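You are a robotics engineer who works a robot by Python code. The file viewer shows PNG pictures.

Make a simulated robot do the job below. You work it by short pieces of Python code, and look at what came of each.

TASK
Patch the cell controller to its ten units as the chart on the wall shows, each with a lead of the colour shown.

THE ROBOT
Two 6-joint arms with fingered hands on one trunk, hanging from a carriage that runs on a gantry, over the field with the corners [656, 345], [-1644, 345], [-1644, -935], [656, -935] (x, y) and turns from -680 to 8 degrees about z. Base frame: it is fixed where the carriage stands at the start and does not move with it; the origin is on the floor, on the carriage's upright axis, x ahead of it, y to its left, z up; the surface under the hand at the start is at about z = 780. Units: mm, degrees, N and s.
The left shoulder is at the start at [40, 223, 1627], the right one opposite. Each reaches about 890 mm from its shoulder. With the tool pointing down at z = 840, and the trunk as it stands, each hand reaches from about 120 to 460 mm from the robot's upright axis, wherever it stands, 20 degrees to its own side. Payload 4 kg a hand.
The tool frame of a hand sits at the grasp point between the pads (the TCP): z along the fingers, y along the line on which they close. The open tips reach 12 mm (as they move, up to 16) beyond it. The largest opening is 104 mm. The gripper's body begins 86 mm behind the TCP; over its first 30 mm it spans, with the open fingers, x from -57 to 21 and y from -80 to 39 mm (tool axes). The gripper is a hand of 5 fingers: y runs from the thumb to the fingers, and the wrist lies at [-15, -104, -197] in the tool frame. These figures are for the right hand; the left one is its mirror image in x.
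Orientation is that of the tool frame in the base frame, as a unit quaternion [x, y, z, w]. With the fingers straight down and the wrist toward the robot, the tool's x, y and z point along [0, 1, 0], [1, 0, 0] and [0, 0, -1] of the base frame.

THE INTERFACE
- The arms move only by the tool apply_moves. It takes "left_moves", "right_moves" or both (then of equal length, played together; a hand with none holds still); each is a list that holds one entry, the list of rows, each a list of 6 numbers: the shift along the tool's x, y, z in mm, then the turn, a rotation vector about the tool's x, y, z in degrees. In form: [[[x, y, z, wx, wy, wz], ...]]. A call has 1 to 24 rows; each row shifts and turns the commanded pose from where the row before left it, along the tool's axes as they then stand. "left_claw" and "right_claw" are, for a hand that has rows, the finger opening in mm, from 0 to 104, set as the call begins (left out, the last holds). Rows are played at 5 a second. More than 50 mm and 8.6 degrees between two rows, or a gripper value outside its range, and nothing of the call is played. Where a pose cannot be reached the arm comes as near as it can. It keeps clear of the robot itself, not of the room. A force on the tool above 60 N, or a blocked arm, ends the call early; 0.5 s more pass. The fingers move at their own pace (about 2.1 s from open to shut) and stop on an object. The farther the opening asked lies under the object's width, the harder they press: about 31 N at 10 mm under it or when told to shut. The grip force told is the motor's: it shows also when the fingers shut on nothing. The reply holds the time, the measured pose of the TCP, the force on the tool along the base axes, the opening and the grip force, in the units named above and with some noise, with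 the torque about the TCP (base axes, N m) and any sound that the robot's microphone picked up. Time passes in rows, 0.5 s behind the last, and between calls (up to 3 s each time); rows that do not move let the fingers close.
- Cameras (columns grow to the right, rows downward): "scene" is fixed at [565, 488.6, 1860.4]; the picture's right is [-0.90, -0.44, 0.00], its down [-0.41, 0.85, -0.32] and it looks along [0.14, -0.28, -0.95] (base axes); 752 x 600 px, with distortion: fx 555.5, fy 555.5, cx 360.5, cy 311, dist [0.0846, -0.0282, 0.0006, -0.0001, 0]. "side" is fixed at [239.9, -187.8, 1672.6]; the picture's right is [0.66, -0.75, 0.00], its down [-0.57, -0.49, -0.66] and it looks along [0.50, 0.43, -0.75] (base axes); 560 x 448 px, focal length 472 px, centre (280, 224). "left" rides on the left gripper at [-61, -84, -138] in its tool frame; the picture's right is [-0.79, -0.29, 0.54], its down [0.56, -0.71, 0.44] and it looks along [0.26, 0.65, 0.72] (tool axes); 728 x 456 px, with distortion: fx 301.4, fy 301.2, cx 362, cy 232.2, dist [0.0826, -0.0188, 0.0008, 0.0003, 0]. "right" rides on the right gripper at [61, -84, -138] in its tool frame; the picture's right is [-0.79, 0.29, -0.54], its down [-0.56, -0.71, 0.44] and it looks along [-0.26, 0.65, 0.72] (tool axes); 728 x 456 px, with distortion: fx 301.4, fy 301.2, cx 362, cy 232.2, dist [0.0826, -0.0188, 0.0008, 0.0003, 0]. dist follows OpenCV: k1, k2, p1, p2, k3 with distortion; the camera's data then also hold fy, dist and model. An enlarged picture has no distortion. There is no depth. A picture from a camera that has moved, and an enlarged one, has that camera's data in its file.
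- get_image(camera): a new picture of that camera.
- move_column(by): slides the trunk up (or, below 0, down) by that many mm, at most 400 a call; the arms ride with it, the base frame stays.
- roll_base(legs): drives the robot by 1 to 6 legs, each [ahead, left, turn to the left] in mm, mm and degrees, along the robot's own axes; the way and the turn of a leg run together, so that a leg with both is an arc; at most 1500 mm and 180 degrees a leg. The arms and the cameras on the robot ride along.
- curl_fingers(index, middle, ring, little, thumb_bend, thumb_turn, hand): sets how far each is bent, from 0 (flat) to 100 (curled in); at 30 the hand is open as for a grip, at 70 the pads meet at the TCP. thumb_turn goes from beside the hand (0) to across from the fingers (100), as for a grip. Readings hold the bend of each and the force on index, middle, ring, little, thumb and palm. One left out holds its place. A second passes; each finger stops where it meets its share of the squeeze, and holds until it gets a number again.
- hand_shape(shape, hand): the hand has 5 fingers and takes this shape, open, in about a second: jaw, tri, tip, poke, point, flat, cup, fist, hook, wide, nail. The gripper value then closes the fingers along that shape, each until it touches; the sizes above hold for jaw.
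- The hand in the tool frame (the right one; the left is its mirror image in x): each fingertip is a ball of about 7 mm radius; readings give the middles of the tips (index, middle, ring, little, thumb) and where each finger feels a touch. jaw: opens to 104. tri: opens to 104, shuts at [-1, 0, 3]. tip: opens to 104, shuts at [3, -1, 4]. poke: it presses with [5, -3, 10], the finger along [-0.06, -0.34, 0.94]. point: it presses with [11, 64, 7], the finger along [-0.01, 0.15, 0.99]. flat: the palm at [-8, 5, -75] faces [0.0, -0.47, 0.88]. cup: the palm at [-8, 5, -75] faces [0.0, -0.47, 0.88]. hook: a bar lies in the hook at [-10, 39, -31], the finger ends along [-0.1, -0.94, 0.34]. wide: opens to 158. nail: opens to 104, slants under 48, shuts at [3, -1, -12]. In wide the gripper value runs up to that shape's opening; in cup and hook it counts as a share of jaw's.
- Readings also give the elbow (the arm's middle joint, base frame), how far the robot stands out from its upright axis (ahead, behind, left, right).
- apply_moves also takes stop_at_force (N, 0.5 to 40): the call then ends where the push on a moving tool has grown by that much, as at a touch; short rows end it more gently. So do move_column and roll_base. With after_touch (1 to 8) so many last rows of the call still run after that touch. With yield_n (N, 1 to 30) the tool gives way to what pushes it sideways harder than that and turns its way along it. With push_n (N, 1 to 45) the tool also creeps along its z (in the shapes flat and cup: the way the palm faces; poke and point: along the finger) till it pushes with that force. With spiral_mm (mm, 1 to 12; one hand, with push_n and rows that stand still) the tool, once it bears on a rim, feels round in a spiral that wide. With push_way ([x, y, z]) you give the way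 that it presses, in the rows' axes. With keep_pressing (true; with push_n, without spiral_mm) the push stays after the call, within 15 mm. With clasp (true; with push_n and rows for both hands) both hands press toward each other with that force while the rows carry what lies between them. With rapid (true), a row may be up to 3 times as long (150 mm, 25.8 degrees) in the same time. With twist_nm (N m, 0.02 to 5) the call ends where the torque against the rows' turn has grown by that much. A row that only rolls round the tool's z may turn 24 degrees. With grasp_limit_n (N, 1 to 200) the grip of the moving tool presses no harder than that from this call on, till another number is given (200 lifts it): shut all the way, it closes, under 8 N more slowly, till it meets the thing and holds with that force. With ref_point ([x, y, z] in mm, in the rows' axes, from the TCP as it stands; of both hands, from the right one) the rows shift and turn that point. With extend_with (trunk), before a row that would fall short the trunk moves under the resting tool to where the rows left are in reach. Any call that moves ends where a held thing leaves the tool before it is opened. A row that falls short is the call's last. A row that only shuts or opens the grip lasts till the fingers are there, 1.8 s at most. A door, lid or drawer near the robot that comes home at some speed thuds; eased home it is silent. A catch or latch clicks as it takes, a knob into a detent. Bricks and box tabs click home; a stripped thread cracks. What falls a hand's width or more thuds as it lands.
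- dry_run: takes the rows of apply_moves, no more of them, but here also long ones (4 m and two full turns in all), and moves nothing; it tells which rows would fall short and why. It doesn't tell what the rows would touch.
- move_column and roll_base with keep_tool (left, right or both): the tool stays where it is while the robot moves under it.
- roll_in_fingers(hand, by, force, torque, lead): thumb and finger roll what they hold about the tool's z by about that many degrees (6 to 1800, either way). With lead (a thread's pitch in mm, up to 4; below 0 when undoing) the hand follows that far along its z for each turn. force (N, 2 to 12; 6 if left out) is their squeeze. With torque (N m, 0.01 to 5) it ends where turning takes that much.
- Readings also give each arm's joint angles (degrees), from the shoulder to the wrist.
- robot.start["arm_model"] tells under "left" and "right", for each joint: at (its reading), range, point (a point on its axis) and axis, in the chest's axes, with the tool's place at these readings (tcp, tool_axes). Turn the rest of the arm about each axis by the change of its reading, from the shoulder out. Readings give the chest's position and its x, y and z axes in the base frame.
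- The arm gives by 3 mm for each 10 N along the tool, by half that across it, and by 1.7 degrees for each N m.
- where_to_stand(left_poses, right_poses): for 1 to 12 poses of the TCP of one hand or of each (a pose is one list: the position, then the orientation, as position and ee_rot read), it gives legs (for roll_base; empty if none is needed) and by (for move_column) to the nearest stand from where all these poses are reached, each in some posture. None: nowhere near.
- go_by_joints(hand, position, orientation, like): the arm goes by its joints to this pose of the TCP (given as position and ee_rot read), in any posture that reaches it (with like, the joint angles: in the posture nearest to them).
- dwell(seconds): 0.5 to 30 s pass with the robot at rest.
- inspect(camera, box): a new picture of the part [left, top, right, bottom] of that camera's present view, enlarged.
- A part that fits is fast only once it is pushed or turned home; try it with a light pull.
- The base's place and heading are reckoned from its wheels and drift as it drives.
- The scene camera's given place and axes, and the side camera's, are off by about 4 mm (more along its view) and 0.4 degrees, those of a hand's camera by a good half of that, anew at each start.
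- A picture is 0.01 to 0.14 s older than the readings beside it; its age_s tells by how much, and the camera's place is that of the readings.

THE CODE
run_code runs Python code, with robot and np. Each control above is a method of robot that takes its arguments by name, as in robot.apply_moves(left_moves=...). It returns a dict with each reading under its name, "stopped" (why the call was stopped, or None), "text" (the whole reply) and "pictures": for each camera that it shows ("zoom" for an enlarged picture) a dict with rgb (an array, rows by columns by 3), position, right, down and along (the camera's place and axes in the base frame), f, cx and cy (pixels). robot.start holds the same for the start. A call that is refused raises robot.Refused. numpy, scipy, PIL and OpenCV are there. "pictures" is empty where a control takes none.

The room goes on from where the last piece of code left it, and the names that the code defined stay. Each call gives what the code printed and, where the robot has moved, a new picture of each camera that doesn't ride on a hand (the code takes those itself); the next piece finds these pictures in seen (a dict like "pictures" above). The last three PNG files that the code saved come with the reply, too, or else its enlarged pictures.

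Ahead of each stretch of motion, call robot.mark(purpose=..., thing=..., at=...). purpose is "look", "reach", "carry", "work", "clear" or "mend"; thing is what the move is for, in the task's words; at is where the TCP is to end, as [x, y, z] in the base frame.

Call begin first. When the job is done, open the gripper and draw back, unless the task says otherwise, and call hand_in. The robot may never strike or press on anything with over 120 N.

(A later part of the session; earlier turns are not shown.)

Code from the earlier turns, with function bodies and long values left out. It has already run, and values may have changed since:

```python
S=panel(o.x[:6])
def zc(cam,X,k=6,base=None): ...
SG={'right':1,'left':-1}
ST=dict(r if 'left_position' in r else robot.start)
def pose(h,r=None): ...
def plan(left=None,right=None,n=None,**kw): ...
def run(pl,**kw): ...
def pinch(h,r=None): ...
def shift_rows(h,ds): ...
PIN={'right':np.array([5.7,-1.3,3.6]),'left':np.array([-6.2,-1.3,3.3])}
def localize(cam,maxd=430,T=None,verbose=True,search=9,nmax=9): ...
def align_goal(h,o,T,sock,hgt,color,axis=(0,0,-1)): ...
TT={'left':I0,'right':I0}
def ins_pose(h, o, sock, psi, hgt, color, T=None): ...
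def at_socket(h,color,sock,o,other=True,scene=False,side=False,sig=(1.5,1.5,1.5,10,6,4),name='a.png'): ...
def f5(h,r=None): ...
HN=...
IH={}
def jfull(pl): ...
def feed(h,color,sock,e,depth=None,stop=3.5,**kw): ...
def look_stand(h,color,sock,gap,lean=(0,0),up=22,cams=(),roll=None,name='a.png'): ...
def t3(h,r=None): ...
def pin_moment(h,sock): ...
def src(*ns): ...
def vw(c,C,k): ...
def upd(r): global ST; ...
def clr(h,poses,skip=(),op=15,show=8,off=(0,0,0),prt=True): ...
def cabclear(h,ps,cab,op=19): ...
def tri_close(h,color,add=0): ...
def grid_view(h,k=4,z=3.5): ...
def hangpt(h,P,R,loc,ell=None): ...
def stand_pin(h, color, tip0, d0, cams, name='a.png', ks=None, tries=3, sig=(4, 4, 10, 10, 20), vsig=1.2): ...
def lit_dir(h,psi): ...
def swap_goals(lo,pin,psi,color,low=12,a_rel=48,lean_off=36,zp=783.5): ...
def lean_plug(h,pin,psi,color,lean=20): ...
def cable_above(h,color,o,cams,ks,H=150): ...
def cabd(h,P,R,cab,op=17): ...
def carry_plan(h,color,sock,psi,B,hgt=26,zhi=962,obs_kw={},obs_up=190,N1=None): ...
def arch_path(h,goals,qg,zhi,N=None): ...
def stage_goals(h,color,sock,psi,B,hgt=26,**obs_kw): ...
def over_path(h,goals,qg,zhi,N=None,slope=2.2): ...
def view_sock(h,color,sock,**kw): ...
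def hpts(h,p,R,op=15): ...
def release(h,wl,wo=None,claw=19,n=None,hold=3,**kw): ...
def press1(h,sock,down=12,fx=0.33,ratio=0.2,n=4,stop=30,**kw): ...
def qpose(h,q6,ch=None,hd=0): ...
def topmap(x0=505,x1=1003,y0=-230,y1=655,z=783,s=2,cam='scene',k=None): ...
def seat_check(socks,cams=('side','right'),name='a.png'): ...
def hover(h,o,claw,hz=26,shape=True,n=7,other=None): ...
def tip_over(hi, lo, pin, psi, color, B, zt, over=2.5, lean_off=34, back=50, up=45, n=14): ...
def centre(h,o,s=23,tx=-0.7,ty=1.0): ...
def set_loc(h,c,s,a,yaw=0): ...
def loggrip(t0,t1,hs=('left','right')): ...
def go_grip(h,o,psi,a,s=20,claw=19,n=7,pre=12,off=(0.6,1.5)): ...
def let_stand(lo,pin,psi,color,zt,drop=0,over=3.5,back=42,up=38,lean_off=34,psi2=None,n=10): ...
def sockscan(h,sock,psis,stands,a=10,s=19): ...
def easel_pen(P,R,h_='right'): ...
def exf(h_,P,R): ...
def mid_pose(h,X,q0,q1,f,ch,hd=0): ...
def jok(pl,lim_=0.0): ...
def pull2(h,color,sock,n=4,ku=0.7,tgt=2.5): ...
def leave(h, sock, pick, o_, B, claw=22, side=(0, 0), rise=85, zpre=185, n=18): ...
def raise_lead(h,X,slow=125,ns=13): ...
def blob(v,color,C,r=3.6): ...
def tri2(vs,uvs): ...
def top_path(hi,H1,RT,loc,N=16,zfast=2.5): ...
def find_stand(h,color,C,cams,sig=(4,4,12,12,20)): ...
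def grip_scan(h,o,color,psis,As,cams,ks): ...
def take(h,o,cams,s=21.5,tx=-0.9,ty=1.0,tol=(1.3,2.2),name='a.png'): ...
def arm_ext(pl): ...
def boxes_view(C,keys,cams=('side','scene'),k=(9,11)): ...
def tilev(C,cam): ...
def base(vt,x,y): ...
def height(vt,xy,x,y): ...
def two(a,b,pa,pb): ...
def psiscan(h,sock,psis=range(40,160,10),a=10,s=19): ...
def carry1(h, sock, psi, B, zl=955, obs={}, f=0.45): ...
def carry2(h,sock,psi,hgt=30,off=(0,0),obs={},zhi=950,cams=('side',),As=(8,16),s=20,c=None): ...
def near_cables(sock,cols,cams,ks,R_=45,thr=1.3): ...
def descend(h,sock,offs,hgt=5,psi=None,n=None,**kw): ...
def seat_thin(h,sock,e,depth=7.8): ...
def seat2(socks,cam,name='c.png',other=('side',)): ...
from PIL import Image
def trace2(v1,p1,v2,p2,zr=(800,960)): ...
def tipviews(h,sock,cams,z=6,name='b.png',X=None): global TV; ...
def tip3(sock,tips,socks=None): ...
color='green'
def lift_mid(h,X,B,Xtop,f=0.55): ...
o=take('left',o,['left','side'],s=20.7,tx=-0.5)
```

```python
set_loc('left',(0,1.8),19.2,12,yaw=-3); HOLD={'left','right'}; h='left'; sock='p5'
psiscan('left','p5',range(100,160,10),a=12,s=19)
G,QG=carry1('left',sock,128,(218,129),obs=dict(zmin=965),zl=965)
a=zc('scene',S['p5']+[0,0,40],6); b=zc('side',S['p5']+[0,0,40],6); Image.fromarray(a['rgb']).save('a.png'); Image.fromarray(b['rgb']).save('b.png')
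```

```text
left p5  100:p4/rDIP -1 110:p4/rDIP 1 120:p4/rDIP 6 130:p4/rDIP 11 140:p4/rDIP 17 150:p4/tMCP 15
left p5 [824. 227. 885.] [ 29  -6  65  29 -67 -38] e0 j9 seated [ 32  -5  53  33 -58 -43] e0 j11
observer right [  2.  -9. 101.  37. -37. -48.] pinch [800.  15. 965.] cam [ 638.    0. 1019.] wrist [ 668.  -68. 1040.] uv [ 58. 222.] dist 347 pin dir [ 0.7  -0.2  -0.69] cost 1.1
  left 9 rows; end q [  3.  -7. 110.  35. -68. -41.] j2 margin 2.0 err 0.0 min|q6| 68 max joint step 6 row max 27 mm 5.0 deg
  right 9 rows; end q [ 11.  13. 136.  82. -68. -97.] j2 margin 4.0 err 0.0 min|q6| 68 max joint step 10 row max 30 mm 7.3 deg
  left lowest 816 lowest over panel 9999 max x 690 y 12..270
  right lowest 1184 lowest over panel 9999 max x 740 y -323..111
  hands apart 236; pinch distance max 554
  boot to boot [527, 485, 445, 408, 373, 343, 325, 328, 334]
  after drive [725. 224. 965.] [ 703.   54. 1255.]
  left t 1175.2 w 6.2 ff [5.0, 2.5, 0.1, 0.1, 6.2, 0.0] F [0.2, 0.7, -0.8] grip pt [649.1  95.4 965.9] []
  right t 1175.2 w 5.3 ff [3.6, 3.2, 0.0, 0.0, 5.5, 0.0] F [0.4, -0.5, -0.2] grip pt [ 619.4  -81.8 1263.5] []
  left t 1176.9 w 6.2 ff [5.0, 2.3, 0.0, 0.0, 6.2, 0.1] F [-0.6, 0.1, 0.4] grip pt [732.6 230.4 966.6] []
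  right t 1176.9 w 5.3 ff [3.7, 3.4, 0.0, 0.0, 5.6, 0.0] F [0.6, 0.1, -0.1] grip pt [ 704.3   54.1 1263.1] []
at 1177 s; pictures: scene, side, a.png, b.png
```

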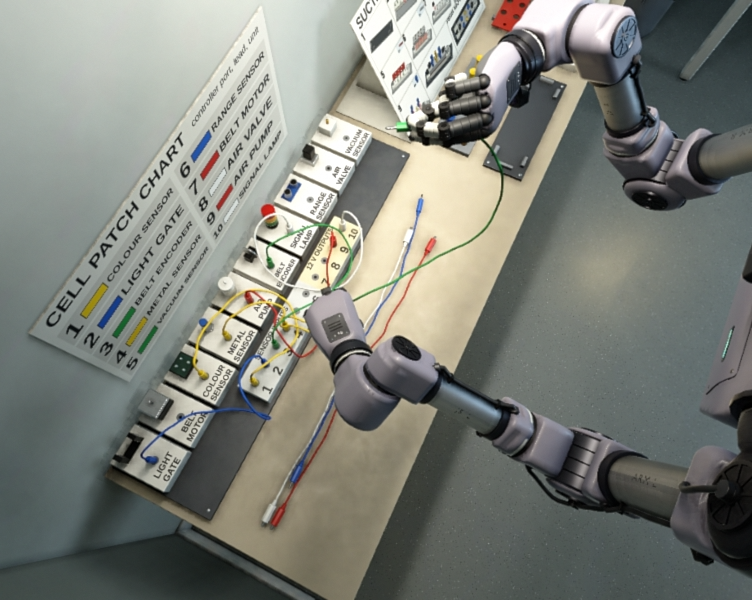

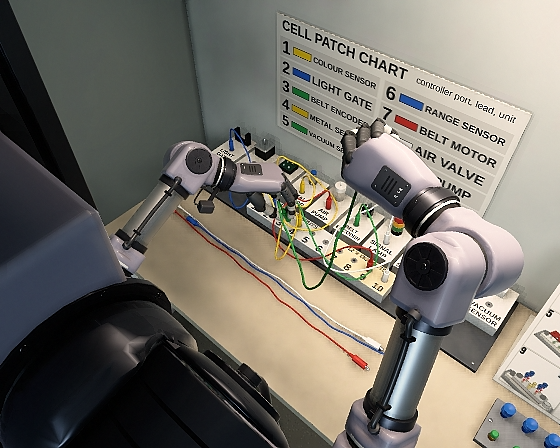

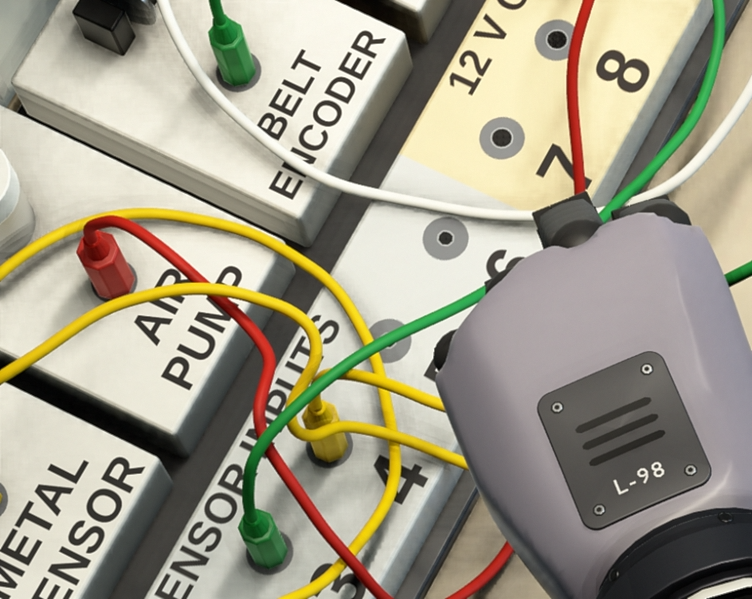

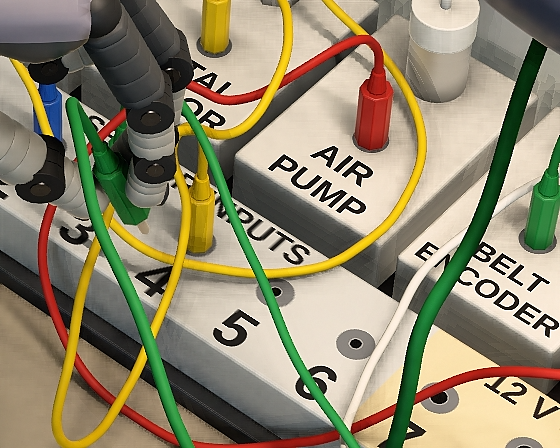

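```python
Gc=trace2(a,[(262,445),(300,405),(340,370),(380,340),(430,315),(480,292)],b,[(150,100),(187,108),(205,140),(225,180),(245,230),(265,280),(290,345),(315,395),(350,440)],zr=(822,930)); print('green',(Gc-np.r_[S['p5'][:2],0,0]).round(0).astype(int).tolist())
Yc=trace2(a,[(270,245),(330,285),(365,340),(385,395),(395,450),(385,510)],b,[(420,150),(410,200),(375,240),(330,265),(280,273),(220,270),(170,258),(130,238),(110,215)],zr=(822,930)); print('yellow1',(Yc-np.r_[S['p5'][:2],0,0]).round(0).astype(int).tolist())
for h_ in SG: TT[h_]=localize(h_,T=TT[h_]) or TT[h_]
vs=near_cables('p5',['yellow','green'],['scene','side'],[6,6],R_=60,thr=0.7)
for psi in (128,140):
    P_,R_=ins_pose('left',IH['left'],'p5',psi,0,color); p_=P_-R_@PIN['left']-[0,0,14]; print(psi,[(n,(x-np.r_[S['p5'][:2],0]).round(0).astype(int).tolist()) for n,x in zip(HN,hpts('left',p_,R_,10))][1:15])
```

```text
green [[2, 62, 886, 0], [-6, 49, 899, 0], [6, 18, 833, 0], [-16, 19, 894, 0], [-23, 1, 880, 0], [-29, -18, 861, 0]]
yellow1 [[51, -12, 822, 2], [26, -8, 822, 0], [6, 4, 826, 0], [-10, 19, 830, 0], [-23, 35, 836, 0], [-34, 58, 854, 1]]
right only 0 marks
left 13 marks, residual med 0.02 max 0.14 panel-odom at pinch [-0.34 -0.22  1.14] rot [-0.    0.02  0.04]
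yellow [[-37, 27, 825], [-32, 28, 829], [-31, 22, 862], [-30, 50, 843], [-28, 43, 839], [-27, 30, 834], [-24, 21, 856], [-23, 29, 913], [-21, 32, 836], [-21, 34, 824], [-19, 30, 846], [-19, 22, 861], [-17, 34, 905], [-16, 25, 847], [-16, 24, 872], [-13, 21, 908], [-10, 33, 835], [-8, 18, 908], [-3, 16, 911], [-3, 34, 830], [0, 33, 891], [1, 14, 915], [2, 27, 893], [2, 37, 843], [2, 38, 823], [6, 24, 895], [9, 43, 840], [11, 23, 897], [17, 24, 899], [22, 25, 901], [27, 26, 903], [33, 28, 904], [34, -11, 824], [38, 30, 904], [40, -12, 824], [42, 33, 906], [47, -12, 824], [53, -13, 824]]
green [[-40, -5, 908], [-35, -3, 897], [-33, 3, 902], [-28, 6, 898], [-25, 12, 900], [-22, 16, 900], [-17, 20, 895], [-12, 23, 888], [-7, 26, 880], [-2, 29, 869], [5, 31, 852], [13, 32, 831], [17, 36, 823]]
128 [('itip', [3, -10, 842]), ('ttip', [-13, 3, 841]), ('iDIP', [9, -15, 855]), ('iPIP', [18, -16, 880]), ('tIP', [-14, 14, 859]), ('tMCP', [-24, 31, 888]), ('lPIP', [47, 34, 872]), ('lDIP', [26, 48, 874]), ('rPIP', [37, 15, 867]), ('rDIP', [15, 31, 869]), ('mPIP', [39, -9, 872]), ('mDIP', [28, -6, 851]), ('lMCP', [52, 43, 908]), ('iMCP', [20, -9, 924])]
140 [('itip', [1, -10, 842]), ('ttip', [-12, 6, 841]), ('iDIP', [6, -17, 855]), ('iPIP', [14, -19, 880]), ('tIP', [-11, 17, 859]), ('tMCP', [-17, 35, 888]), ('lPIP', [53, 24, 872]), ('lDIP', [35, 42, 874]), ('rPIP', [39, 7, 867]), ('rDIP', [22, 27, 869]), ('mPIP', [36, -17, 872]), ('mDIP', [26, -12, 851]), ('lMCP', [60, 31, 908]), ('iMCP', [18, -13, 924])]
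at 1177 s; pictures: 7163_zoom.png, 7165_zoom.png, 7167_zoom.png
```

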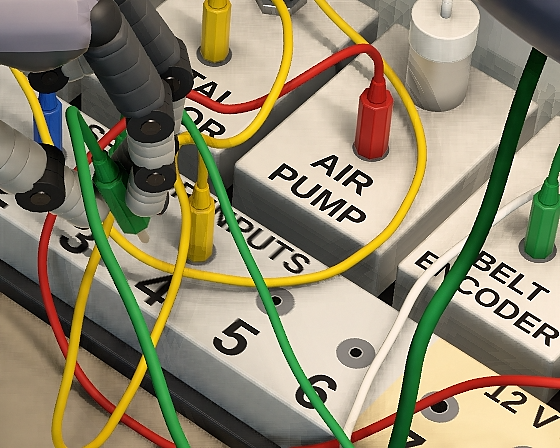

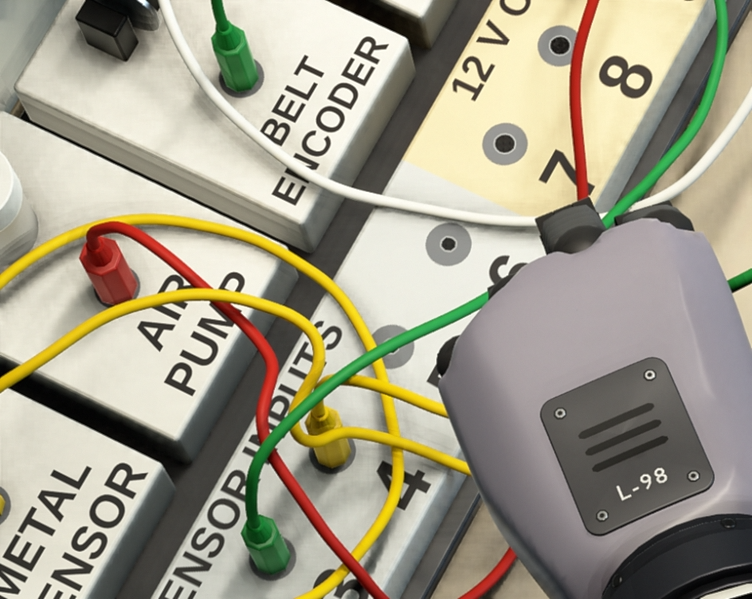

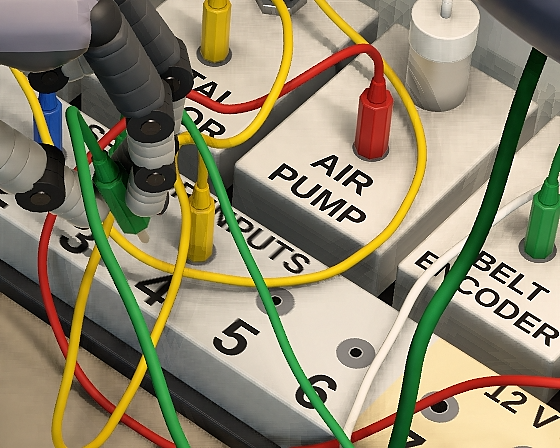

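```python
psi=135
o=carry2('left',sock,psi,hgt=62,off=(12,-25),obs=dict(zmin=975),zhi=972,cams=('side',),As=(9,15),s=19.5)
```

```text
left p5 [826. 227. 917.] [ 33  -5  66  32 -75 -42] e0 j11 seated [ 37  -4  45  37 -61 -52] e0 j14
observer right [  2.  -9. 103.  38. -39. -52.] pinch [800.  15. 975.] cam [ 636.   -3. 1023.] wrist [ 668.  -69. 1049.] uv [ 58. 220.] dist 353 pin dir [ 0.73 -0.2  -0.65] cost 1.2
  left 12 rows; end q [ 36.  -8.  61.  30. -72. -42.] j2 margin 3.3 err 0.0 min|q6| 69 max joint step 6 row max 14 mm 2.6 deg
  right 12 rows; end q [  2.  -9. 103.  38. -39. -52.] j2 margin 3.0 err 0.0 min|q6| 39 max joint step 7 row max 28 mm 7.2 deg
  left lowest 909 lowest over panel 909 max x 911 y 177..405
  right lowest 960 lowest over panel 960 max x 829 y -185..78
  hands apart 160; pinch distance max 331
   left clear: >12
   right clear: >35
  boot to boot [322, 300, 281, 264, 249, 237, 228, 222, 217, 214, 211, 210]
  left t 1179.7 w 6.2 ff [5.0, 2.4, 0.0, 0.1, 6.3, 0.0] F [-0.3, 0.1, 0.4] grip pt [844.  209.3 914.7] []
  right t 1179.7 w 5.2 ff [3.4, 3.3, 0.0, 0.0, 5.4, 0.0] F [0.4, 0.6, -0.3] grip pt [805.1   9.  975.1] []
right 11 marks, residual med 0.12 max 0.26 panel-odom at pinch [1.11 1.53 1.37] rot [-0.21 -0.11 -0.22]
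left 16 marks, residual med 0.03 max 0.07 panel-odom at pinch [ 0.37 -1.1   2.14] rot [-0.04 -0.02  0.03]
left x [-2.11  0.97 -0.26 29.04 -4.84  2.57  0.05  0.2  -0.15] sd [0.52 0.42 0.09 1.39 0.18 0.1  0.45 0.46 0.52] [(56, 123), (102, 212), (32, 56)] 
   tip [844.97 203.9  885.95] dir [-0.01 -0.03 -1.  ] tilt 1.9 in tool: O [ 3.37  1.42 20.6 ] d [ 0.18 -0.08  0.98]
   a=10 yaw -4 tips behind front [19.1 15.9 17.4] tips off axis [ 5.9 -8.8  0.9]
tip - socket [ 12.6  -25.42  63.97]
at 1180 s; pictures: scene, side, a.png
```

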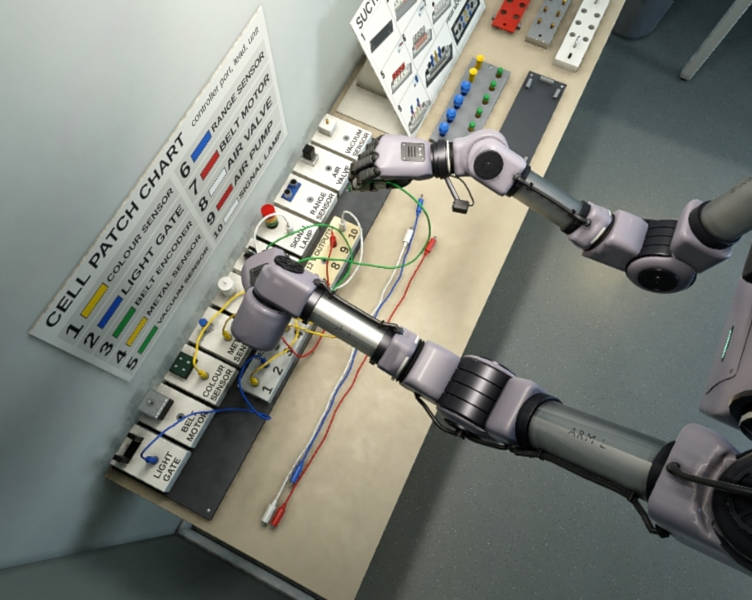

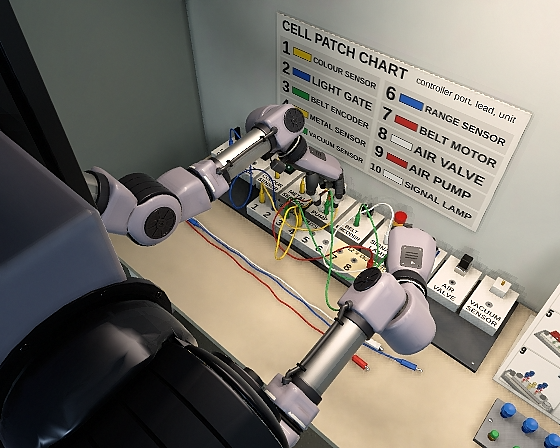

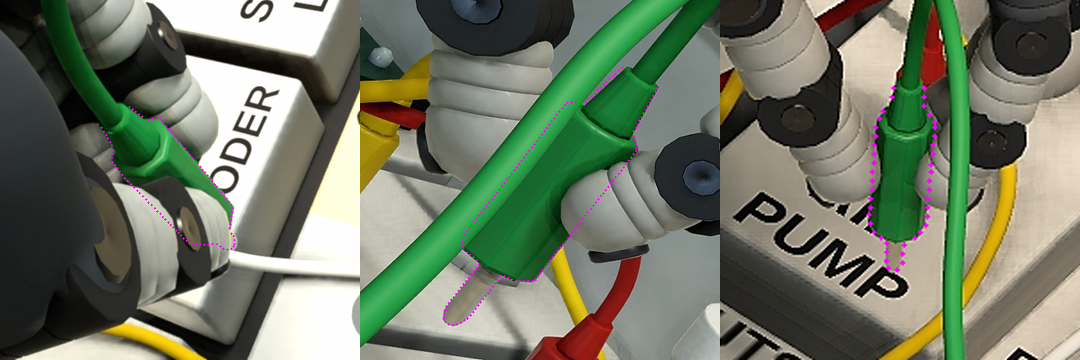

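```python
tipviews('left','p5',['left','right','side'],z=0)
vs=near_cables('p5',['yellow'],['right','side','left'],[6,6,4],R_=25,thr=1.0)
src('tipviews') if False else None
```

```text
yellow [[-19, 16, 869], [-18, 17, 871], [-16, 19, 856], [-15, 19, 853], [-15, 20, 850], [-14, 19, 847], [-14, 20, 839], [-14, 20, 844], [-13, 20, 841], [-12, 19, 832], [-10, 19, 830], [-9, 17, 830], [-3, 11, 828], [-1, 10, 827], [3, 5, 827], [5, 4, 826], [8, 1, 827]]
at 1180 s; pictures: b.png
```

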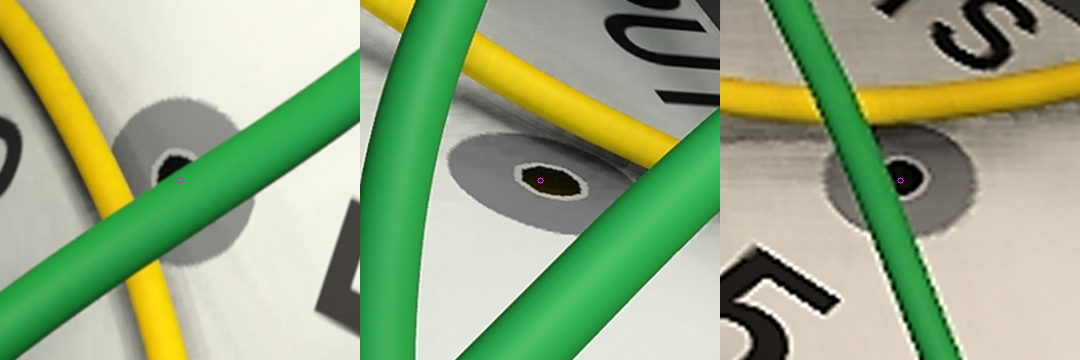

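```python
P_,R_=align_goal('left',o,o['T'],sock,5,color)
pl=plan(left=[(P_+[12,-25,22],R_),(P_+[5,-15,4],R_),(P_+[-1,-2,0],R_)],n=9); jfull(pl); clr('left',pl['left'],op=10,show=12)
robot.mark(purpose='carry',thing='green plug to p5',at=[float(v) for v in P_])
if jok(pl):
    r=run(pl); f5('left'); print('tracking',(pinch('left')-P_).round(1))
    IH['left']=at_socket('left',color,sock,o,side=True,sig=(1,1,1,5,3,2))
    tipviews('left','p5',['left','right','side'],z=3,X=IH['left']['tip']+[0,0,2])
```

```text
left 9 rows; end q [ 33.  -5.  54.  33. -65. -48.] j2 margin 10.0 err 0.0 min|q6| 64 max joint step 2 row max 10 mm 0.5 deg
   left clear: >12
  left t 1182.1 w 6.2 ff [5.0, 2.4, 0.0, 0.1, 6.1, 0.0] F [-0.2, -0.3, 0.8] grip pt [831.5 231.2 856.7] []
tracking [ 0.4 -2.8  1. ]
left 9 marks, residual med 0.04 max 0.07 panel-odom at pinch [ 0.02 -0.35  0.95] rot [-0.01  0.01 -0.03]
right 16 marks, residual med 0.06 max 0.47 panel-odom at pinch [1.37 0.72 1.71] rot [-0.07  0.06  0.03]
left x [-0.11  0.33  0.1  -1.43 -0.55 -0.55 -0.12  0.15 -0.04] sd [0.46 0.26 0.26 1.63 0.18 0.13 0.37 0.45 0.47] [(44, 124), (69, 212), (23, 50)] 
   tip [831.91 227.21 826.92] dir [-0.01  0.   -1.  ] tilt 0.7 in tool: O [ 3.05  1.45 20.55] d [ 0.17 -0.09  0.98]
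   pinch 18.1 behind the front; axis - pinch (base) [ 4.49 -0.04 -0.05]
   tip - socket [-0.46 -2.11  4.94]
at 1182 s; pictures: scene, side, a.png, b.png
```

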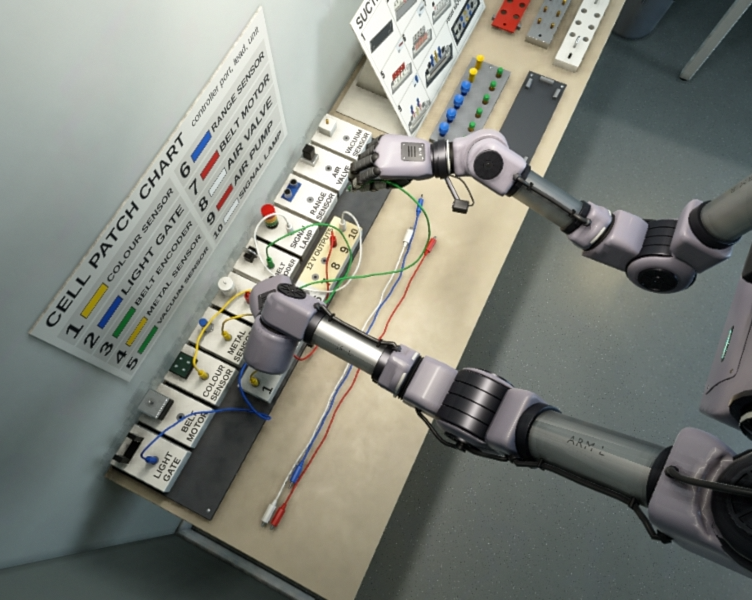

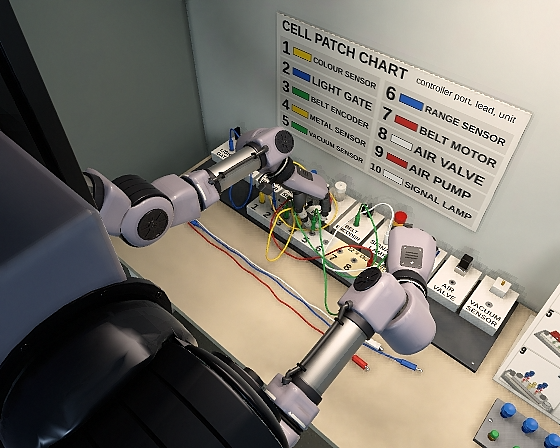

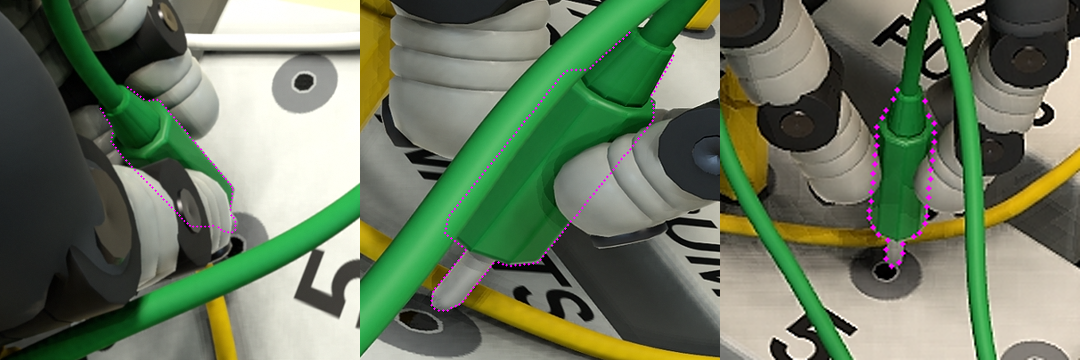

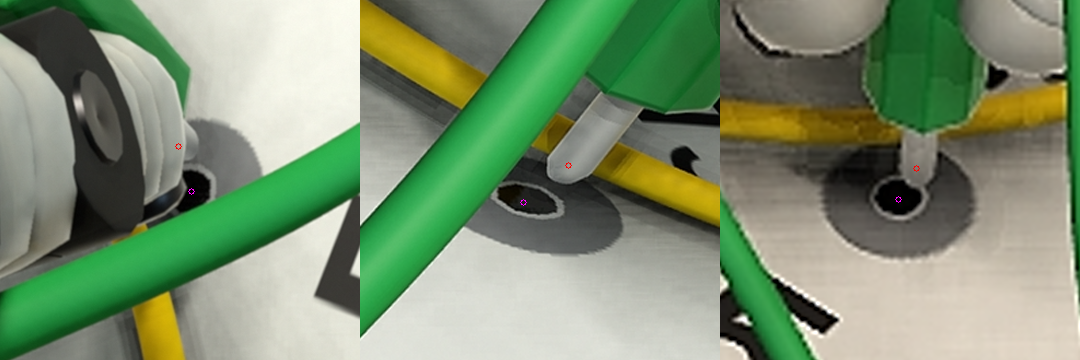

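```python
robot.mark(purpose='work',thing='push the yellow cable clear of p5',at=[float(v) for v in pose('left')[0]+[0.5,2.1,-2]])
rows=[[0.3,0.3,-3.3],[3,4,0],[3.5,4.5,0],[3.2,3.8,0],[0,0,0],[-4.75,-5.25,0.7],[-4.75,-5.25,0.7]]
r=upd(robot.apply_moves(left_moves=shift_rows('left',rows))); f5('left')
IH['left']=at_socket('left',color,sock,IH['left'],side=True,sig=(1,1,1,5,3,2))
tipviews('left','p5',['left','right','side'],z=3,X=IH['left']['tip']+[0,0,2])
vs=near_cables('p5',['yellow'],['right','side'],[6,6],R_=18,thr=0.6)
```

```text
left t 1184.0 w 6.2 ff [5.0, 2.5, 0.0, 0.0, 6.2, 0.1] F [-0.3, 0.3, -0.4] grip pt [832.2 233.9 853.8] []
left 8 marks, residual med 0.03 max 0.07 panel-odom at pinch [ 0.27 -0.09  1.27] rot [ 0.06 -0.02  0.06]
right 13 marks, residual med 0.05 max 0.15 panel-odom at pinch [1.4  0.62 1.74] rot [-0.06  0.09  0.04]
left x [-0.04  0.2   0.63  0.21  0.01  0.33 -0.2   0.26 -0.05] sd [0.47 0.27 0.26 1.77 0.19 0.14 0.39 0.47 0.48] [(43, 124), (66, 212), (28, 51)] 
   tip [832.3  229.78 824.38] dir [-0.01  0.   -1.  ] tilt 0.6 in tool: O [ 2.36  1.42 20.63] d [ 0.17 -0.08  0.98]
   pinch 18.1 behind the front; axis - pinch (base) [ 3.95 -0.4  -0.04]
   tip - socket [-0.07  0.45  2.4 ]
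yellow None
at 1184 s; pictures: scene, side, a.png, b.png
```

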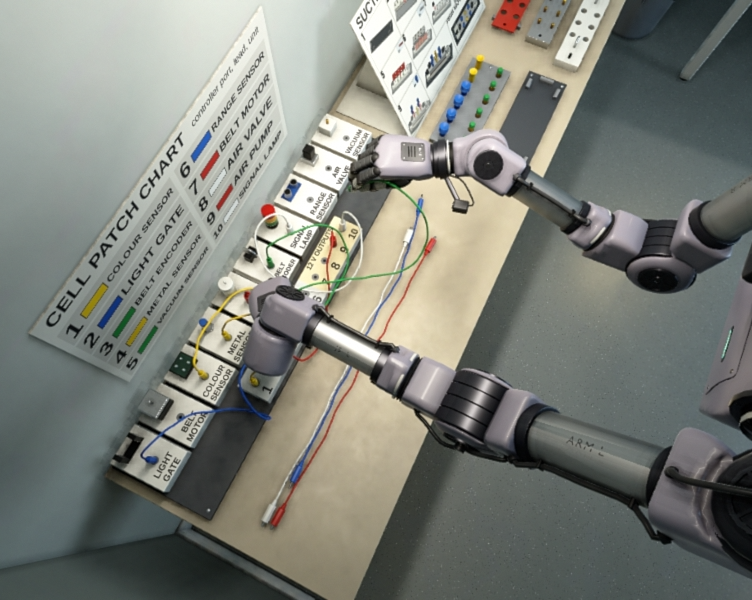

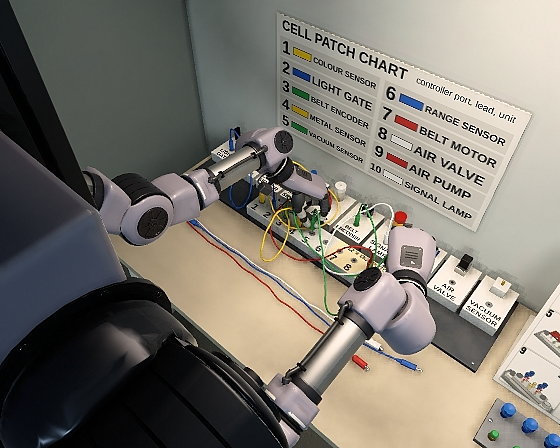

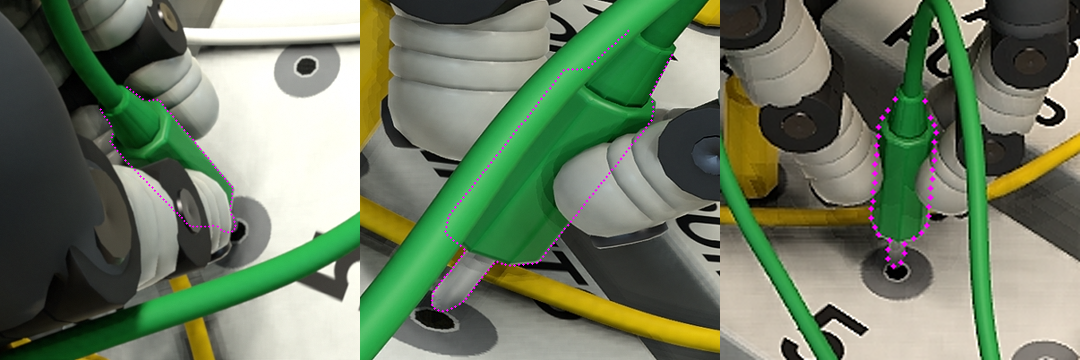

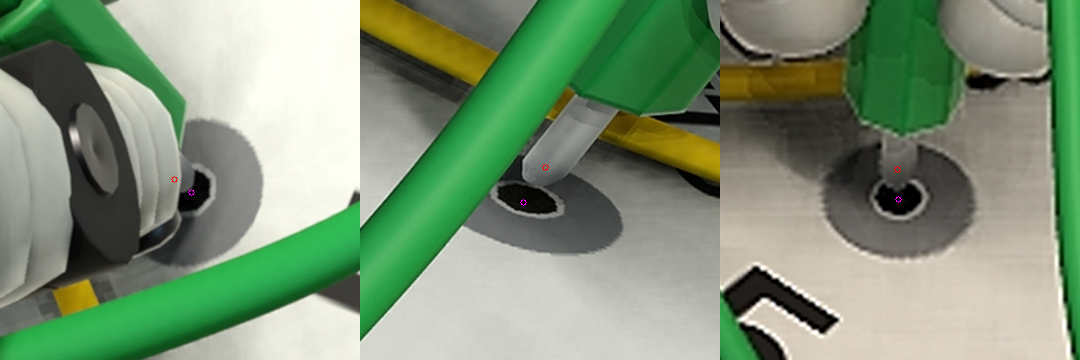

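```python
e=IH['left']['tip']-S[sock]
e=feed('left',color,sock,e,depth=7.5,stop=3,side=True); t3('left')
```

```text
left t 1186.0 w 6.1 ff 4.4 5.1 F [0.4, 0.3, 0.3] tips [[-6.1, 10.6, 4.2], [-0.8, -10.0, 2.7]]  I off(up-side,axial) [ 2.4 -0.6] T off(up-side,axial) [-0.6  1.3] pinch [826.5 228.2 847.9] stopped in row 6 (left hand): the force on the tool changed by as much as was asked; the commanded pose now lies on the row's line, as far along as the tool got 
   moved [ 0.9 -0.6 -7.6]
left 7 marks, residual med 0.03 max 0.06 panel-odom at pinch [-0.15 -0.31  0.56] rot [ 0.07 -0.06 -0.1 ]
right 12 marks, residual med 0.04 max 0.15 panel-odom at pinch [1.48 0.57 1.71] rot [-0.05  0.09  0.05]
left x [-1.22 -0.42  0.19 -0.83  0.72 -0.64 -0.17  0.14  0.43] sd [0.49 0.29 0.28 1.62 0.18 0.14 0.39 0.47 0.49] [(50, 123), (73, 210), (22, 48)] 
   tip [832.82 229.68 817.77] dir [-0.    0.02 -1.  ] tilt 0.9 in tool: O [ 2.45  1.   19.34] d [ 0.19 -0.09  0.98]
   pinch 16.6 behind the front; axis - pinch (base) [ 3.54  0.44 -0.  ]
   tip - socket [ 0.45  0.36 -4.2 ]
   tips [[-6.1, 10.6, 4.2], [9.3, 5.9, 3.7], [-0.8, -10.0, 2.7]] touch [[-4.4, 7.1, 2.3], [4.4, 4.2, 6.9], [-0.6, -4.4, 4.3]] tq [0.05, -0.01, 0.02]
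at 1186 s; pictures: scene, side, a.png
```

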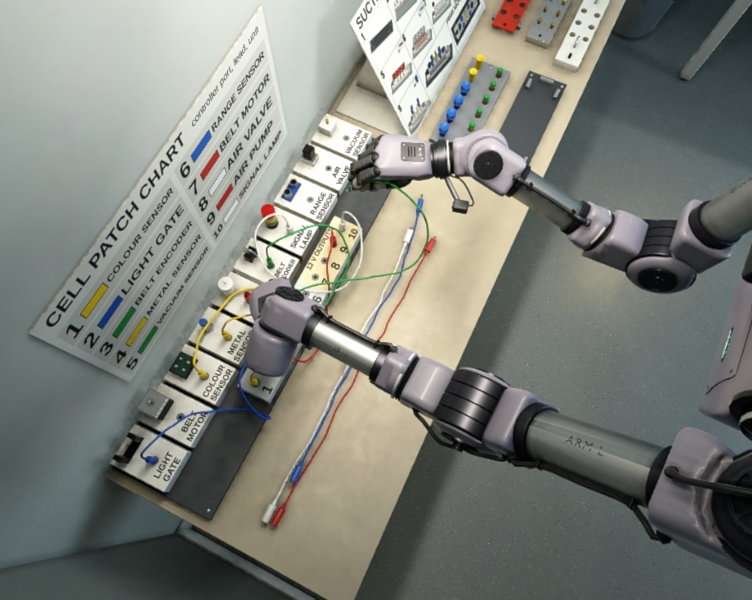

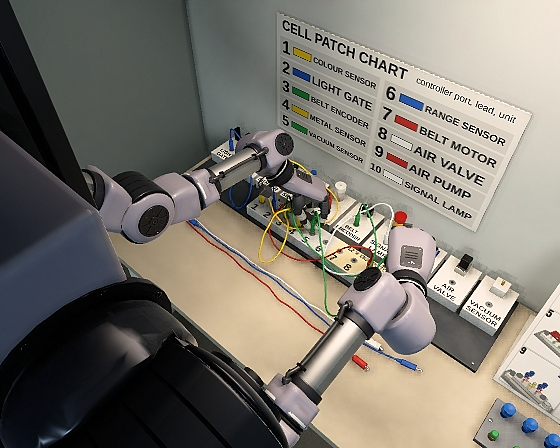

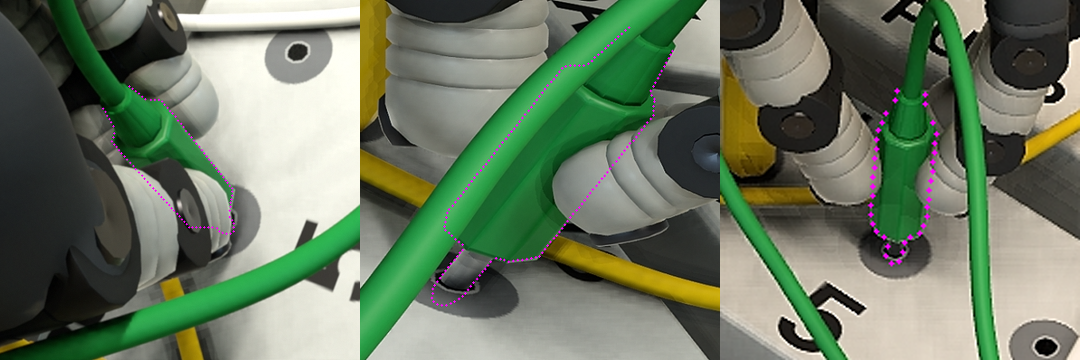

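```python
e=seat_thin('left',sock,e,depth=5.7)
```

```text
left t 1187.1 w 8.0 ff [0.9, 1.8, 0.0, 0.0, 2.5, 0.0] F [-0.5, -0.9, 2.0] grip pt [832.  234.  845.7] []
  left t 1188.2 w 0.0 ff [8.0, 8.7, 0.1, 0.1, 13.2, 0.0] F [1.5, 0.2, 1.7] grip pt [834.6 233.4 846.8] []
   tips [[-6.1, 11.0, 5.0], [9.9, 7.6, 4.6], [-0.1, -8.0, 2.5]] touch [[-4.6, 7.5, 4.8], [6.3, 4.4, 8.4], [1.1, -2.9, 4.5]] tq [0.0, -0.04, 0.02]
(array([-4.26, 15.08]), array([-0.52, -0.15,  0.  ]))
left 8 marks, residual med 0.03 max 0.08 panel-odom at pinch [-0.54 -0.15  1.18] rot [ 0.04 -0.06 -0.01]
right 12 marks, residual med 0.04 max 0.13 panel-odom at pinch [1.55 0.5  1.73] rot [-0.04  0.08  0.06]
left x [ 1.07  0.08  0.45 11.56 -0.26 -0.95  0.03  0.32 -0.02] sd [0.54 0.34 0.31 0.9  0.19 0.13 0.41 0.49 0.51] [(48, 126), (102, 209), (18, 47)] 
   tip [833.51 230.33 817.49] dir [-0.01  0.03 -1.  ] tilt 1.7 in tool: O [ 2.27  0.49 20.41] d [ 0.19 -0.1   0.98]
   pinch 17.4 behind the front; axis - pinch (base) [2.07 0.9  0.01]
   tip - socket [ 1.14  1.01 -4.49]
at 1188 s; pictures: scene, side, a.png
```

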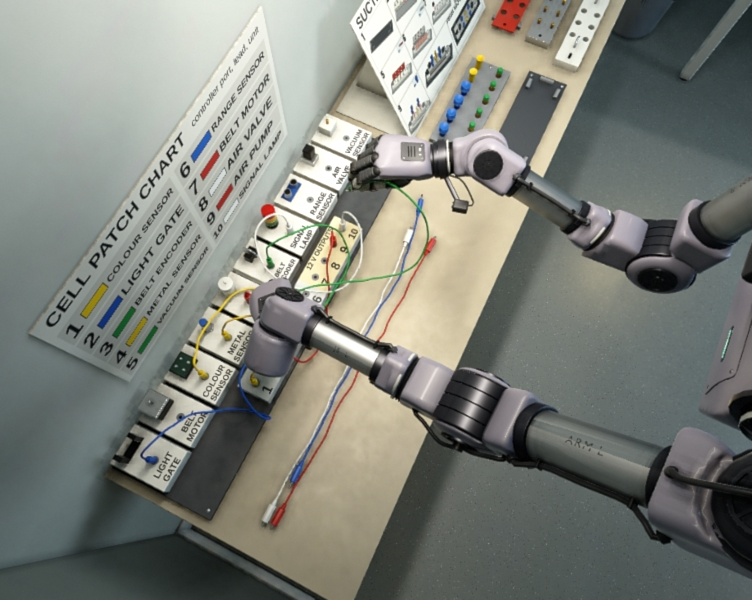

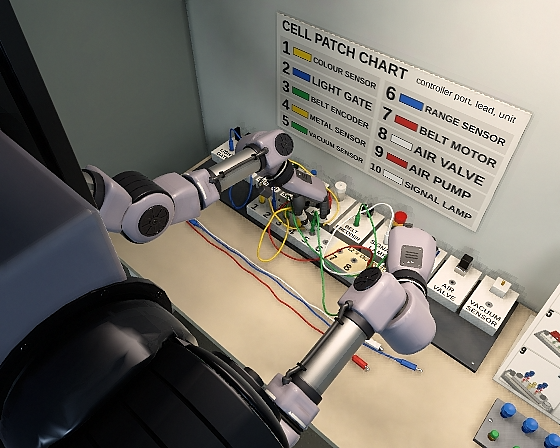

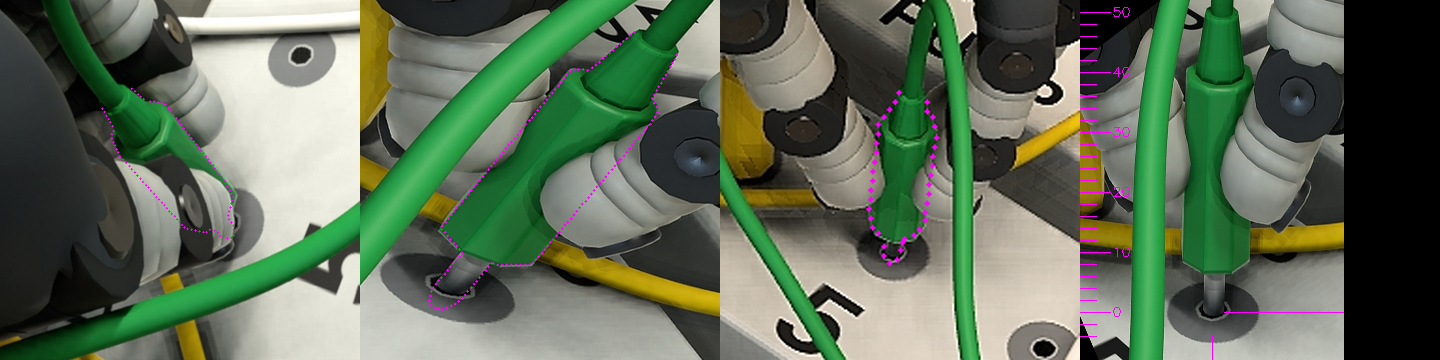

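```python
ok=press1('left',sock,14,fx=.30,ratio=.15,n=5,grasp_limit_n=200); print(ok)
o=look_stand('left',color,sock,3.0,up=17,cams=('side',))
```

```text
left t 1189.8 w 0.0 ff [22.2, 22.6, 0.1, 0.0, 35.2, 0.0] F [1.6, 1.1, 18.6] grip pt [832.9 233.2 842.1] []
   tips [[-5.9, 10.2, 4.9], [9.9, 7.6, 4.6], [0.8, -6.0, 2.0]] touch [[-4.4, 7.8, 3.9], [5.4, 5.2, 8.8], [1.2, -2.6, 2.6]] tq [-0.02, -0.21, -0.01]
   side [ 3.7 -0.7  0. ]
False
   p5 gap 6.8 lean (x,y) [ 5.5 -1.8] roll -41 sd [0.25 0.14 0.14] [(47, 139), (106, 219), (25, 53)]
   plug axis - grip centre [ 2.  -3.2  2.2] in tool [-1.2  3.9 -1.7]
at 1190 s; pictures: scene, side, a.png
```

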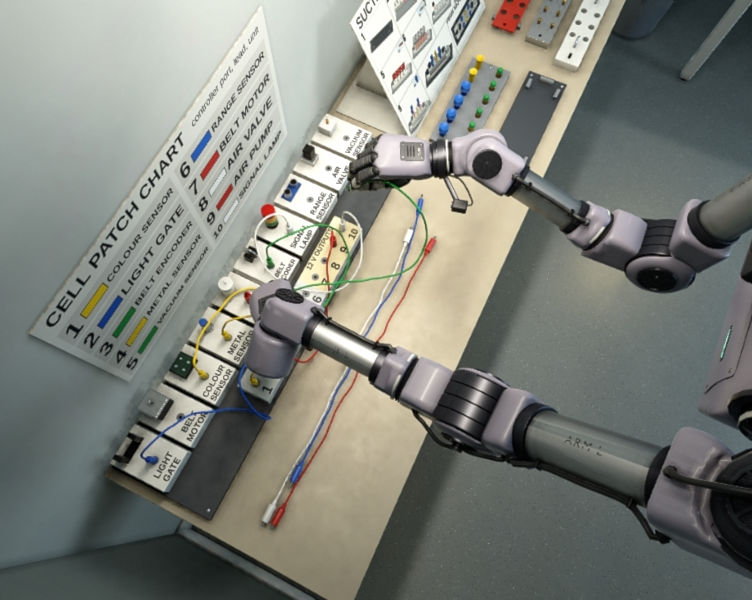

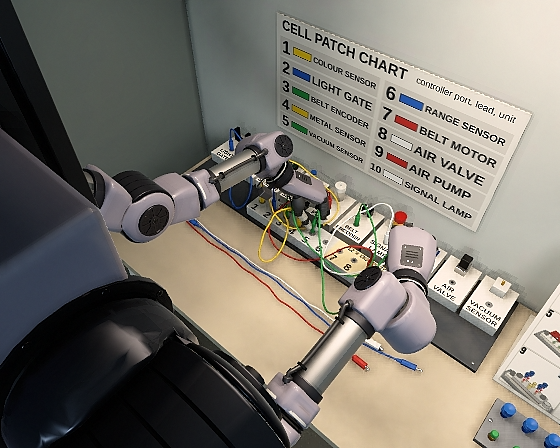

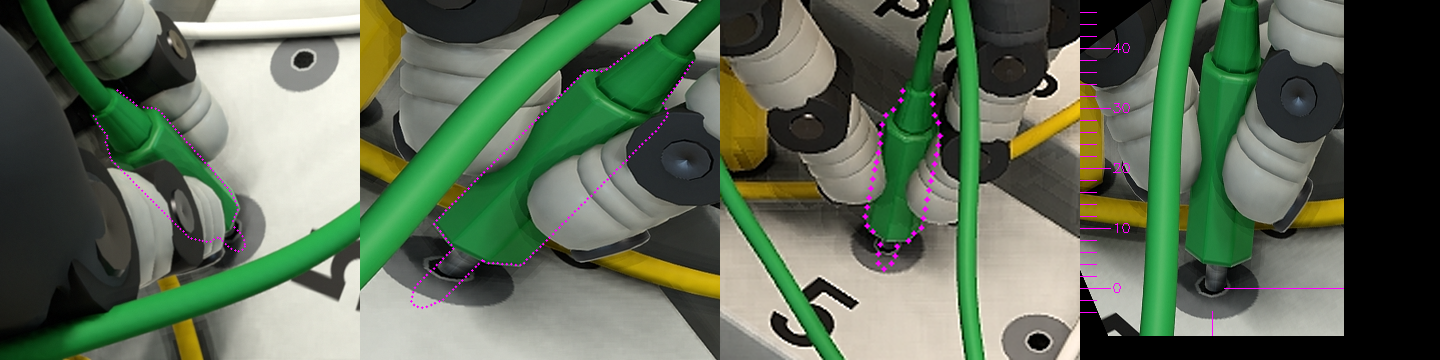

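```python
r=upd(robot.apply_moves(left_moves=shift_rows('left',[[-1.4,0.4,-0.5]]*2+[[-1.2,0.35,-1.2]]*2),stop_at_force=15)); f5('left'); t3('left'); print(pin_moment('left',sock))
o=look_stand('left',color,sock,3.0,up=17,cams=('side',))
```

```text
left t 1191.1 w 0.0 ff [24.4, 30.9, 0.1, 0.0, 28.0, 0.0] F [10.9, -2.2, 8.4] grip pt [831.8 235.6 836.7] ['heard: snap']
   tips [[-6.0, 10.7, 5.2], [9.7, 8.9, 4.3], [2.0, -5.8, 2.3]] touch [[-4.2, 8.4, 4.2], [5.3, 6.5, 11.8], [2.5, -0.2, 3.0]] tq [-0.06, -0.37, 0.03]
(array([ 12.37, -76.55]), array([3.82, 0.62, 0.  ]))
   p5 gap 0.8 lean (x,y) [2.  1.4] roll -46 sd [0.27 0.16 0.18] [(33, 129), (90, 218), (14, 50)]
   plug axis - grip centre [ 1.7 -7.2  2.4] in tool [-4.1  6.5 -1.1]
at 1191 s; pictures: scene, side, a.png
```

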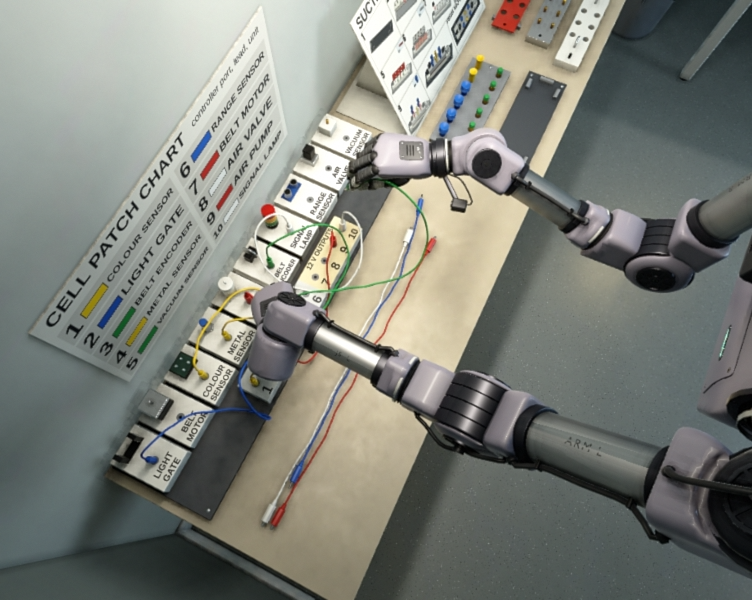

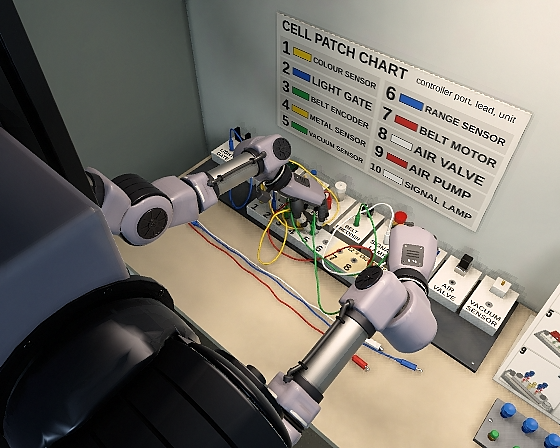

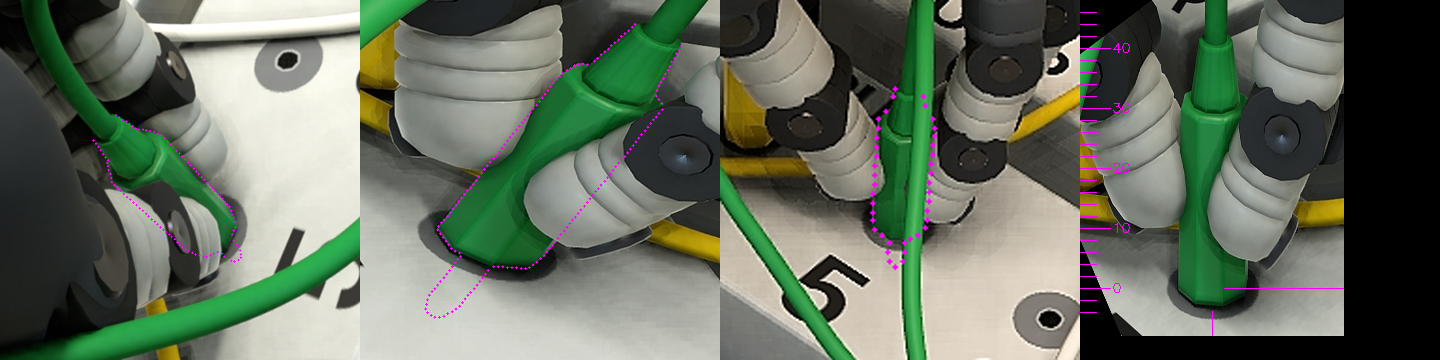

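```python
r=upd(robot.apply_moves(left_moves=shift_rows('left',[[0.5,-0.4,-1.5]]*3),stop_at_force=12)); f5('left'); t3('left')
o=look_stand('left',color,sock,0.5,up=17,cams=('side',))
```

```text
left t 1192.7 w 0.0 ff [23.8, 25.5, 0.1, 0.0, 29.5, 0.0] F [4.7, 0.6, 2.3] grip pt [831.4 234.6 836.7] ["stopped in row 3 (left hand): the force on the tool changed by as much as was asked; the commanded pose now lies on the row's line, as far along as the tool got"]
   tips [[-6.0, 10.7, 5.2], [9.7, 8.9, 4.3], [2.0, -5.8, 2.3]] touch [[-3.5, 8.3, 3.8], [6.0, 6.3, 9.8], [3.0, -1.2, 3.9]] tq [0.04, -0.14, 0.04]
   p5 gap 0.4 lean (x,y) [ 2.4 -0. ] roll -43 sd [0.27 0.16 0.16] [(44, 132), (86, 213), (22, 51)]
   plug axis - grip centre [ 2.9 -5.   2.3] in tool [-1.8  5.8 -1.5]
at 1193 s; pictures: scene, side, a.png
```

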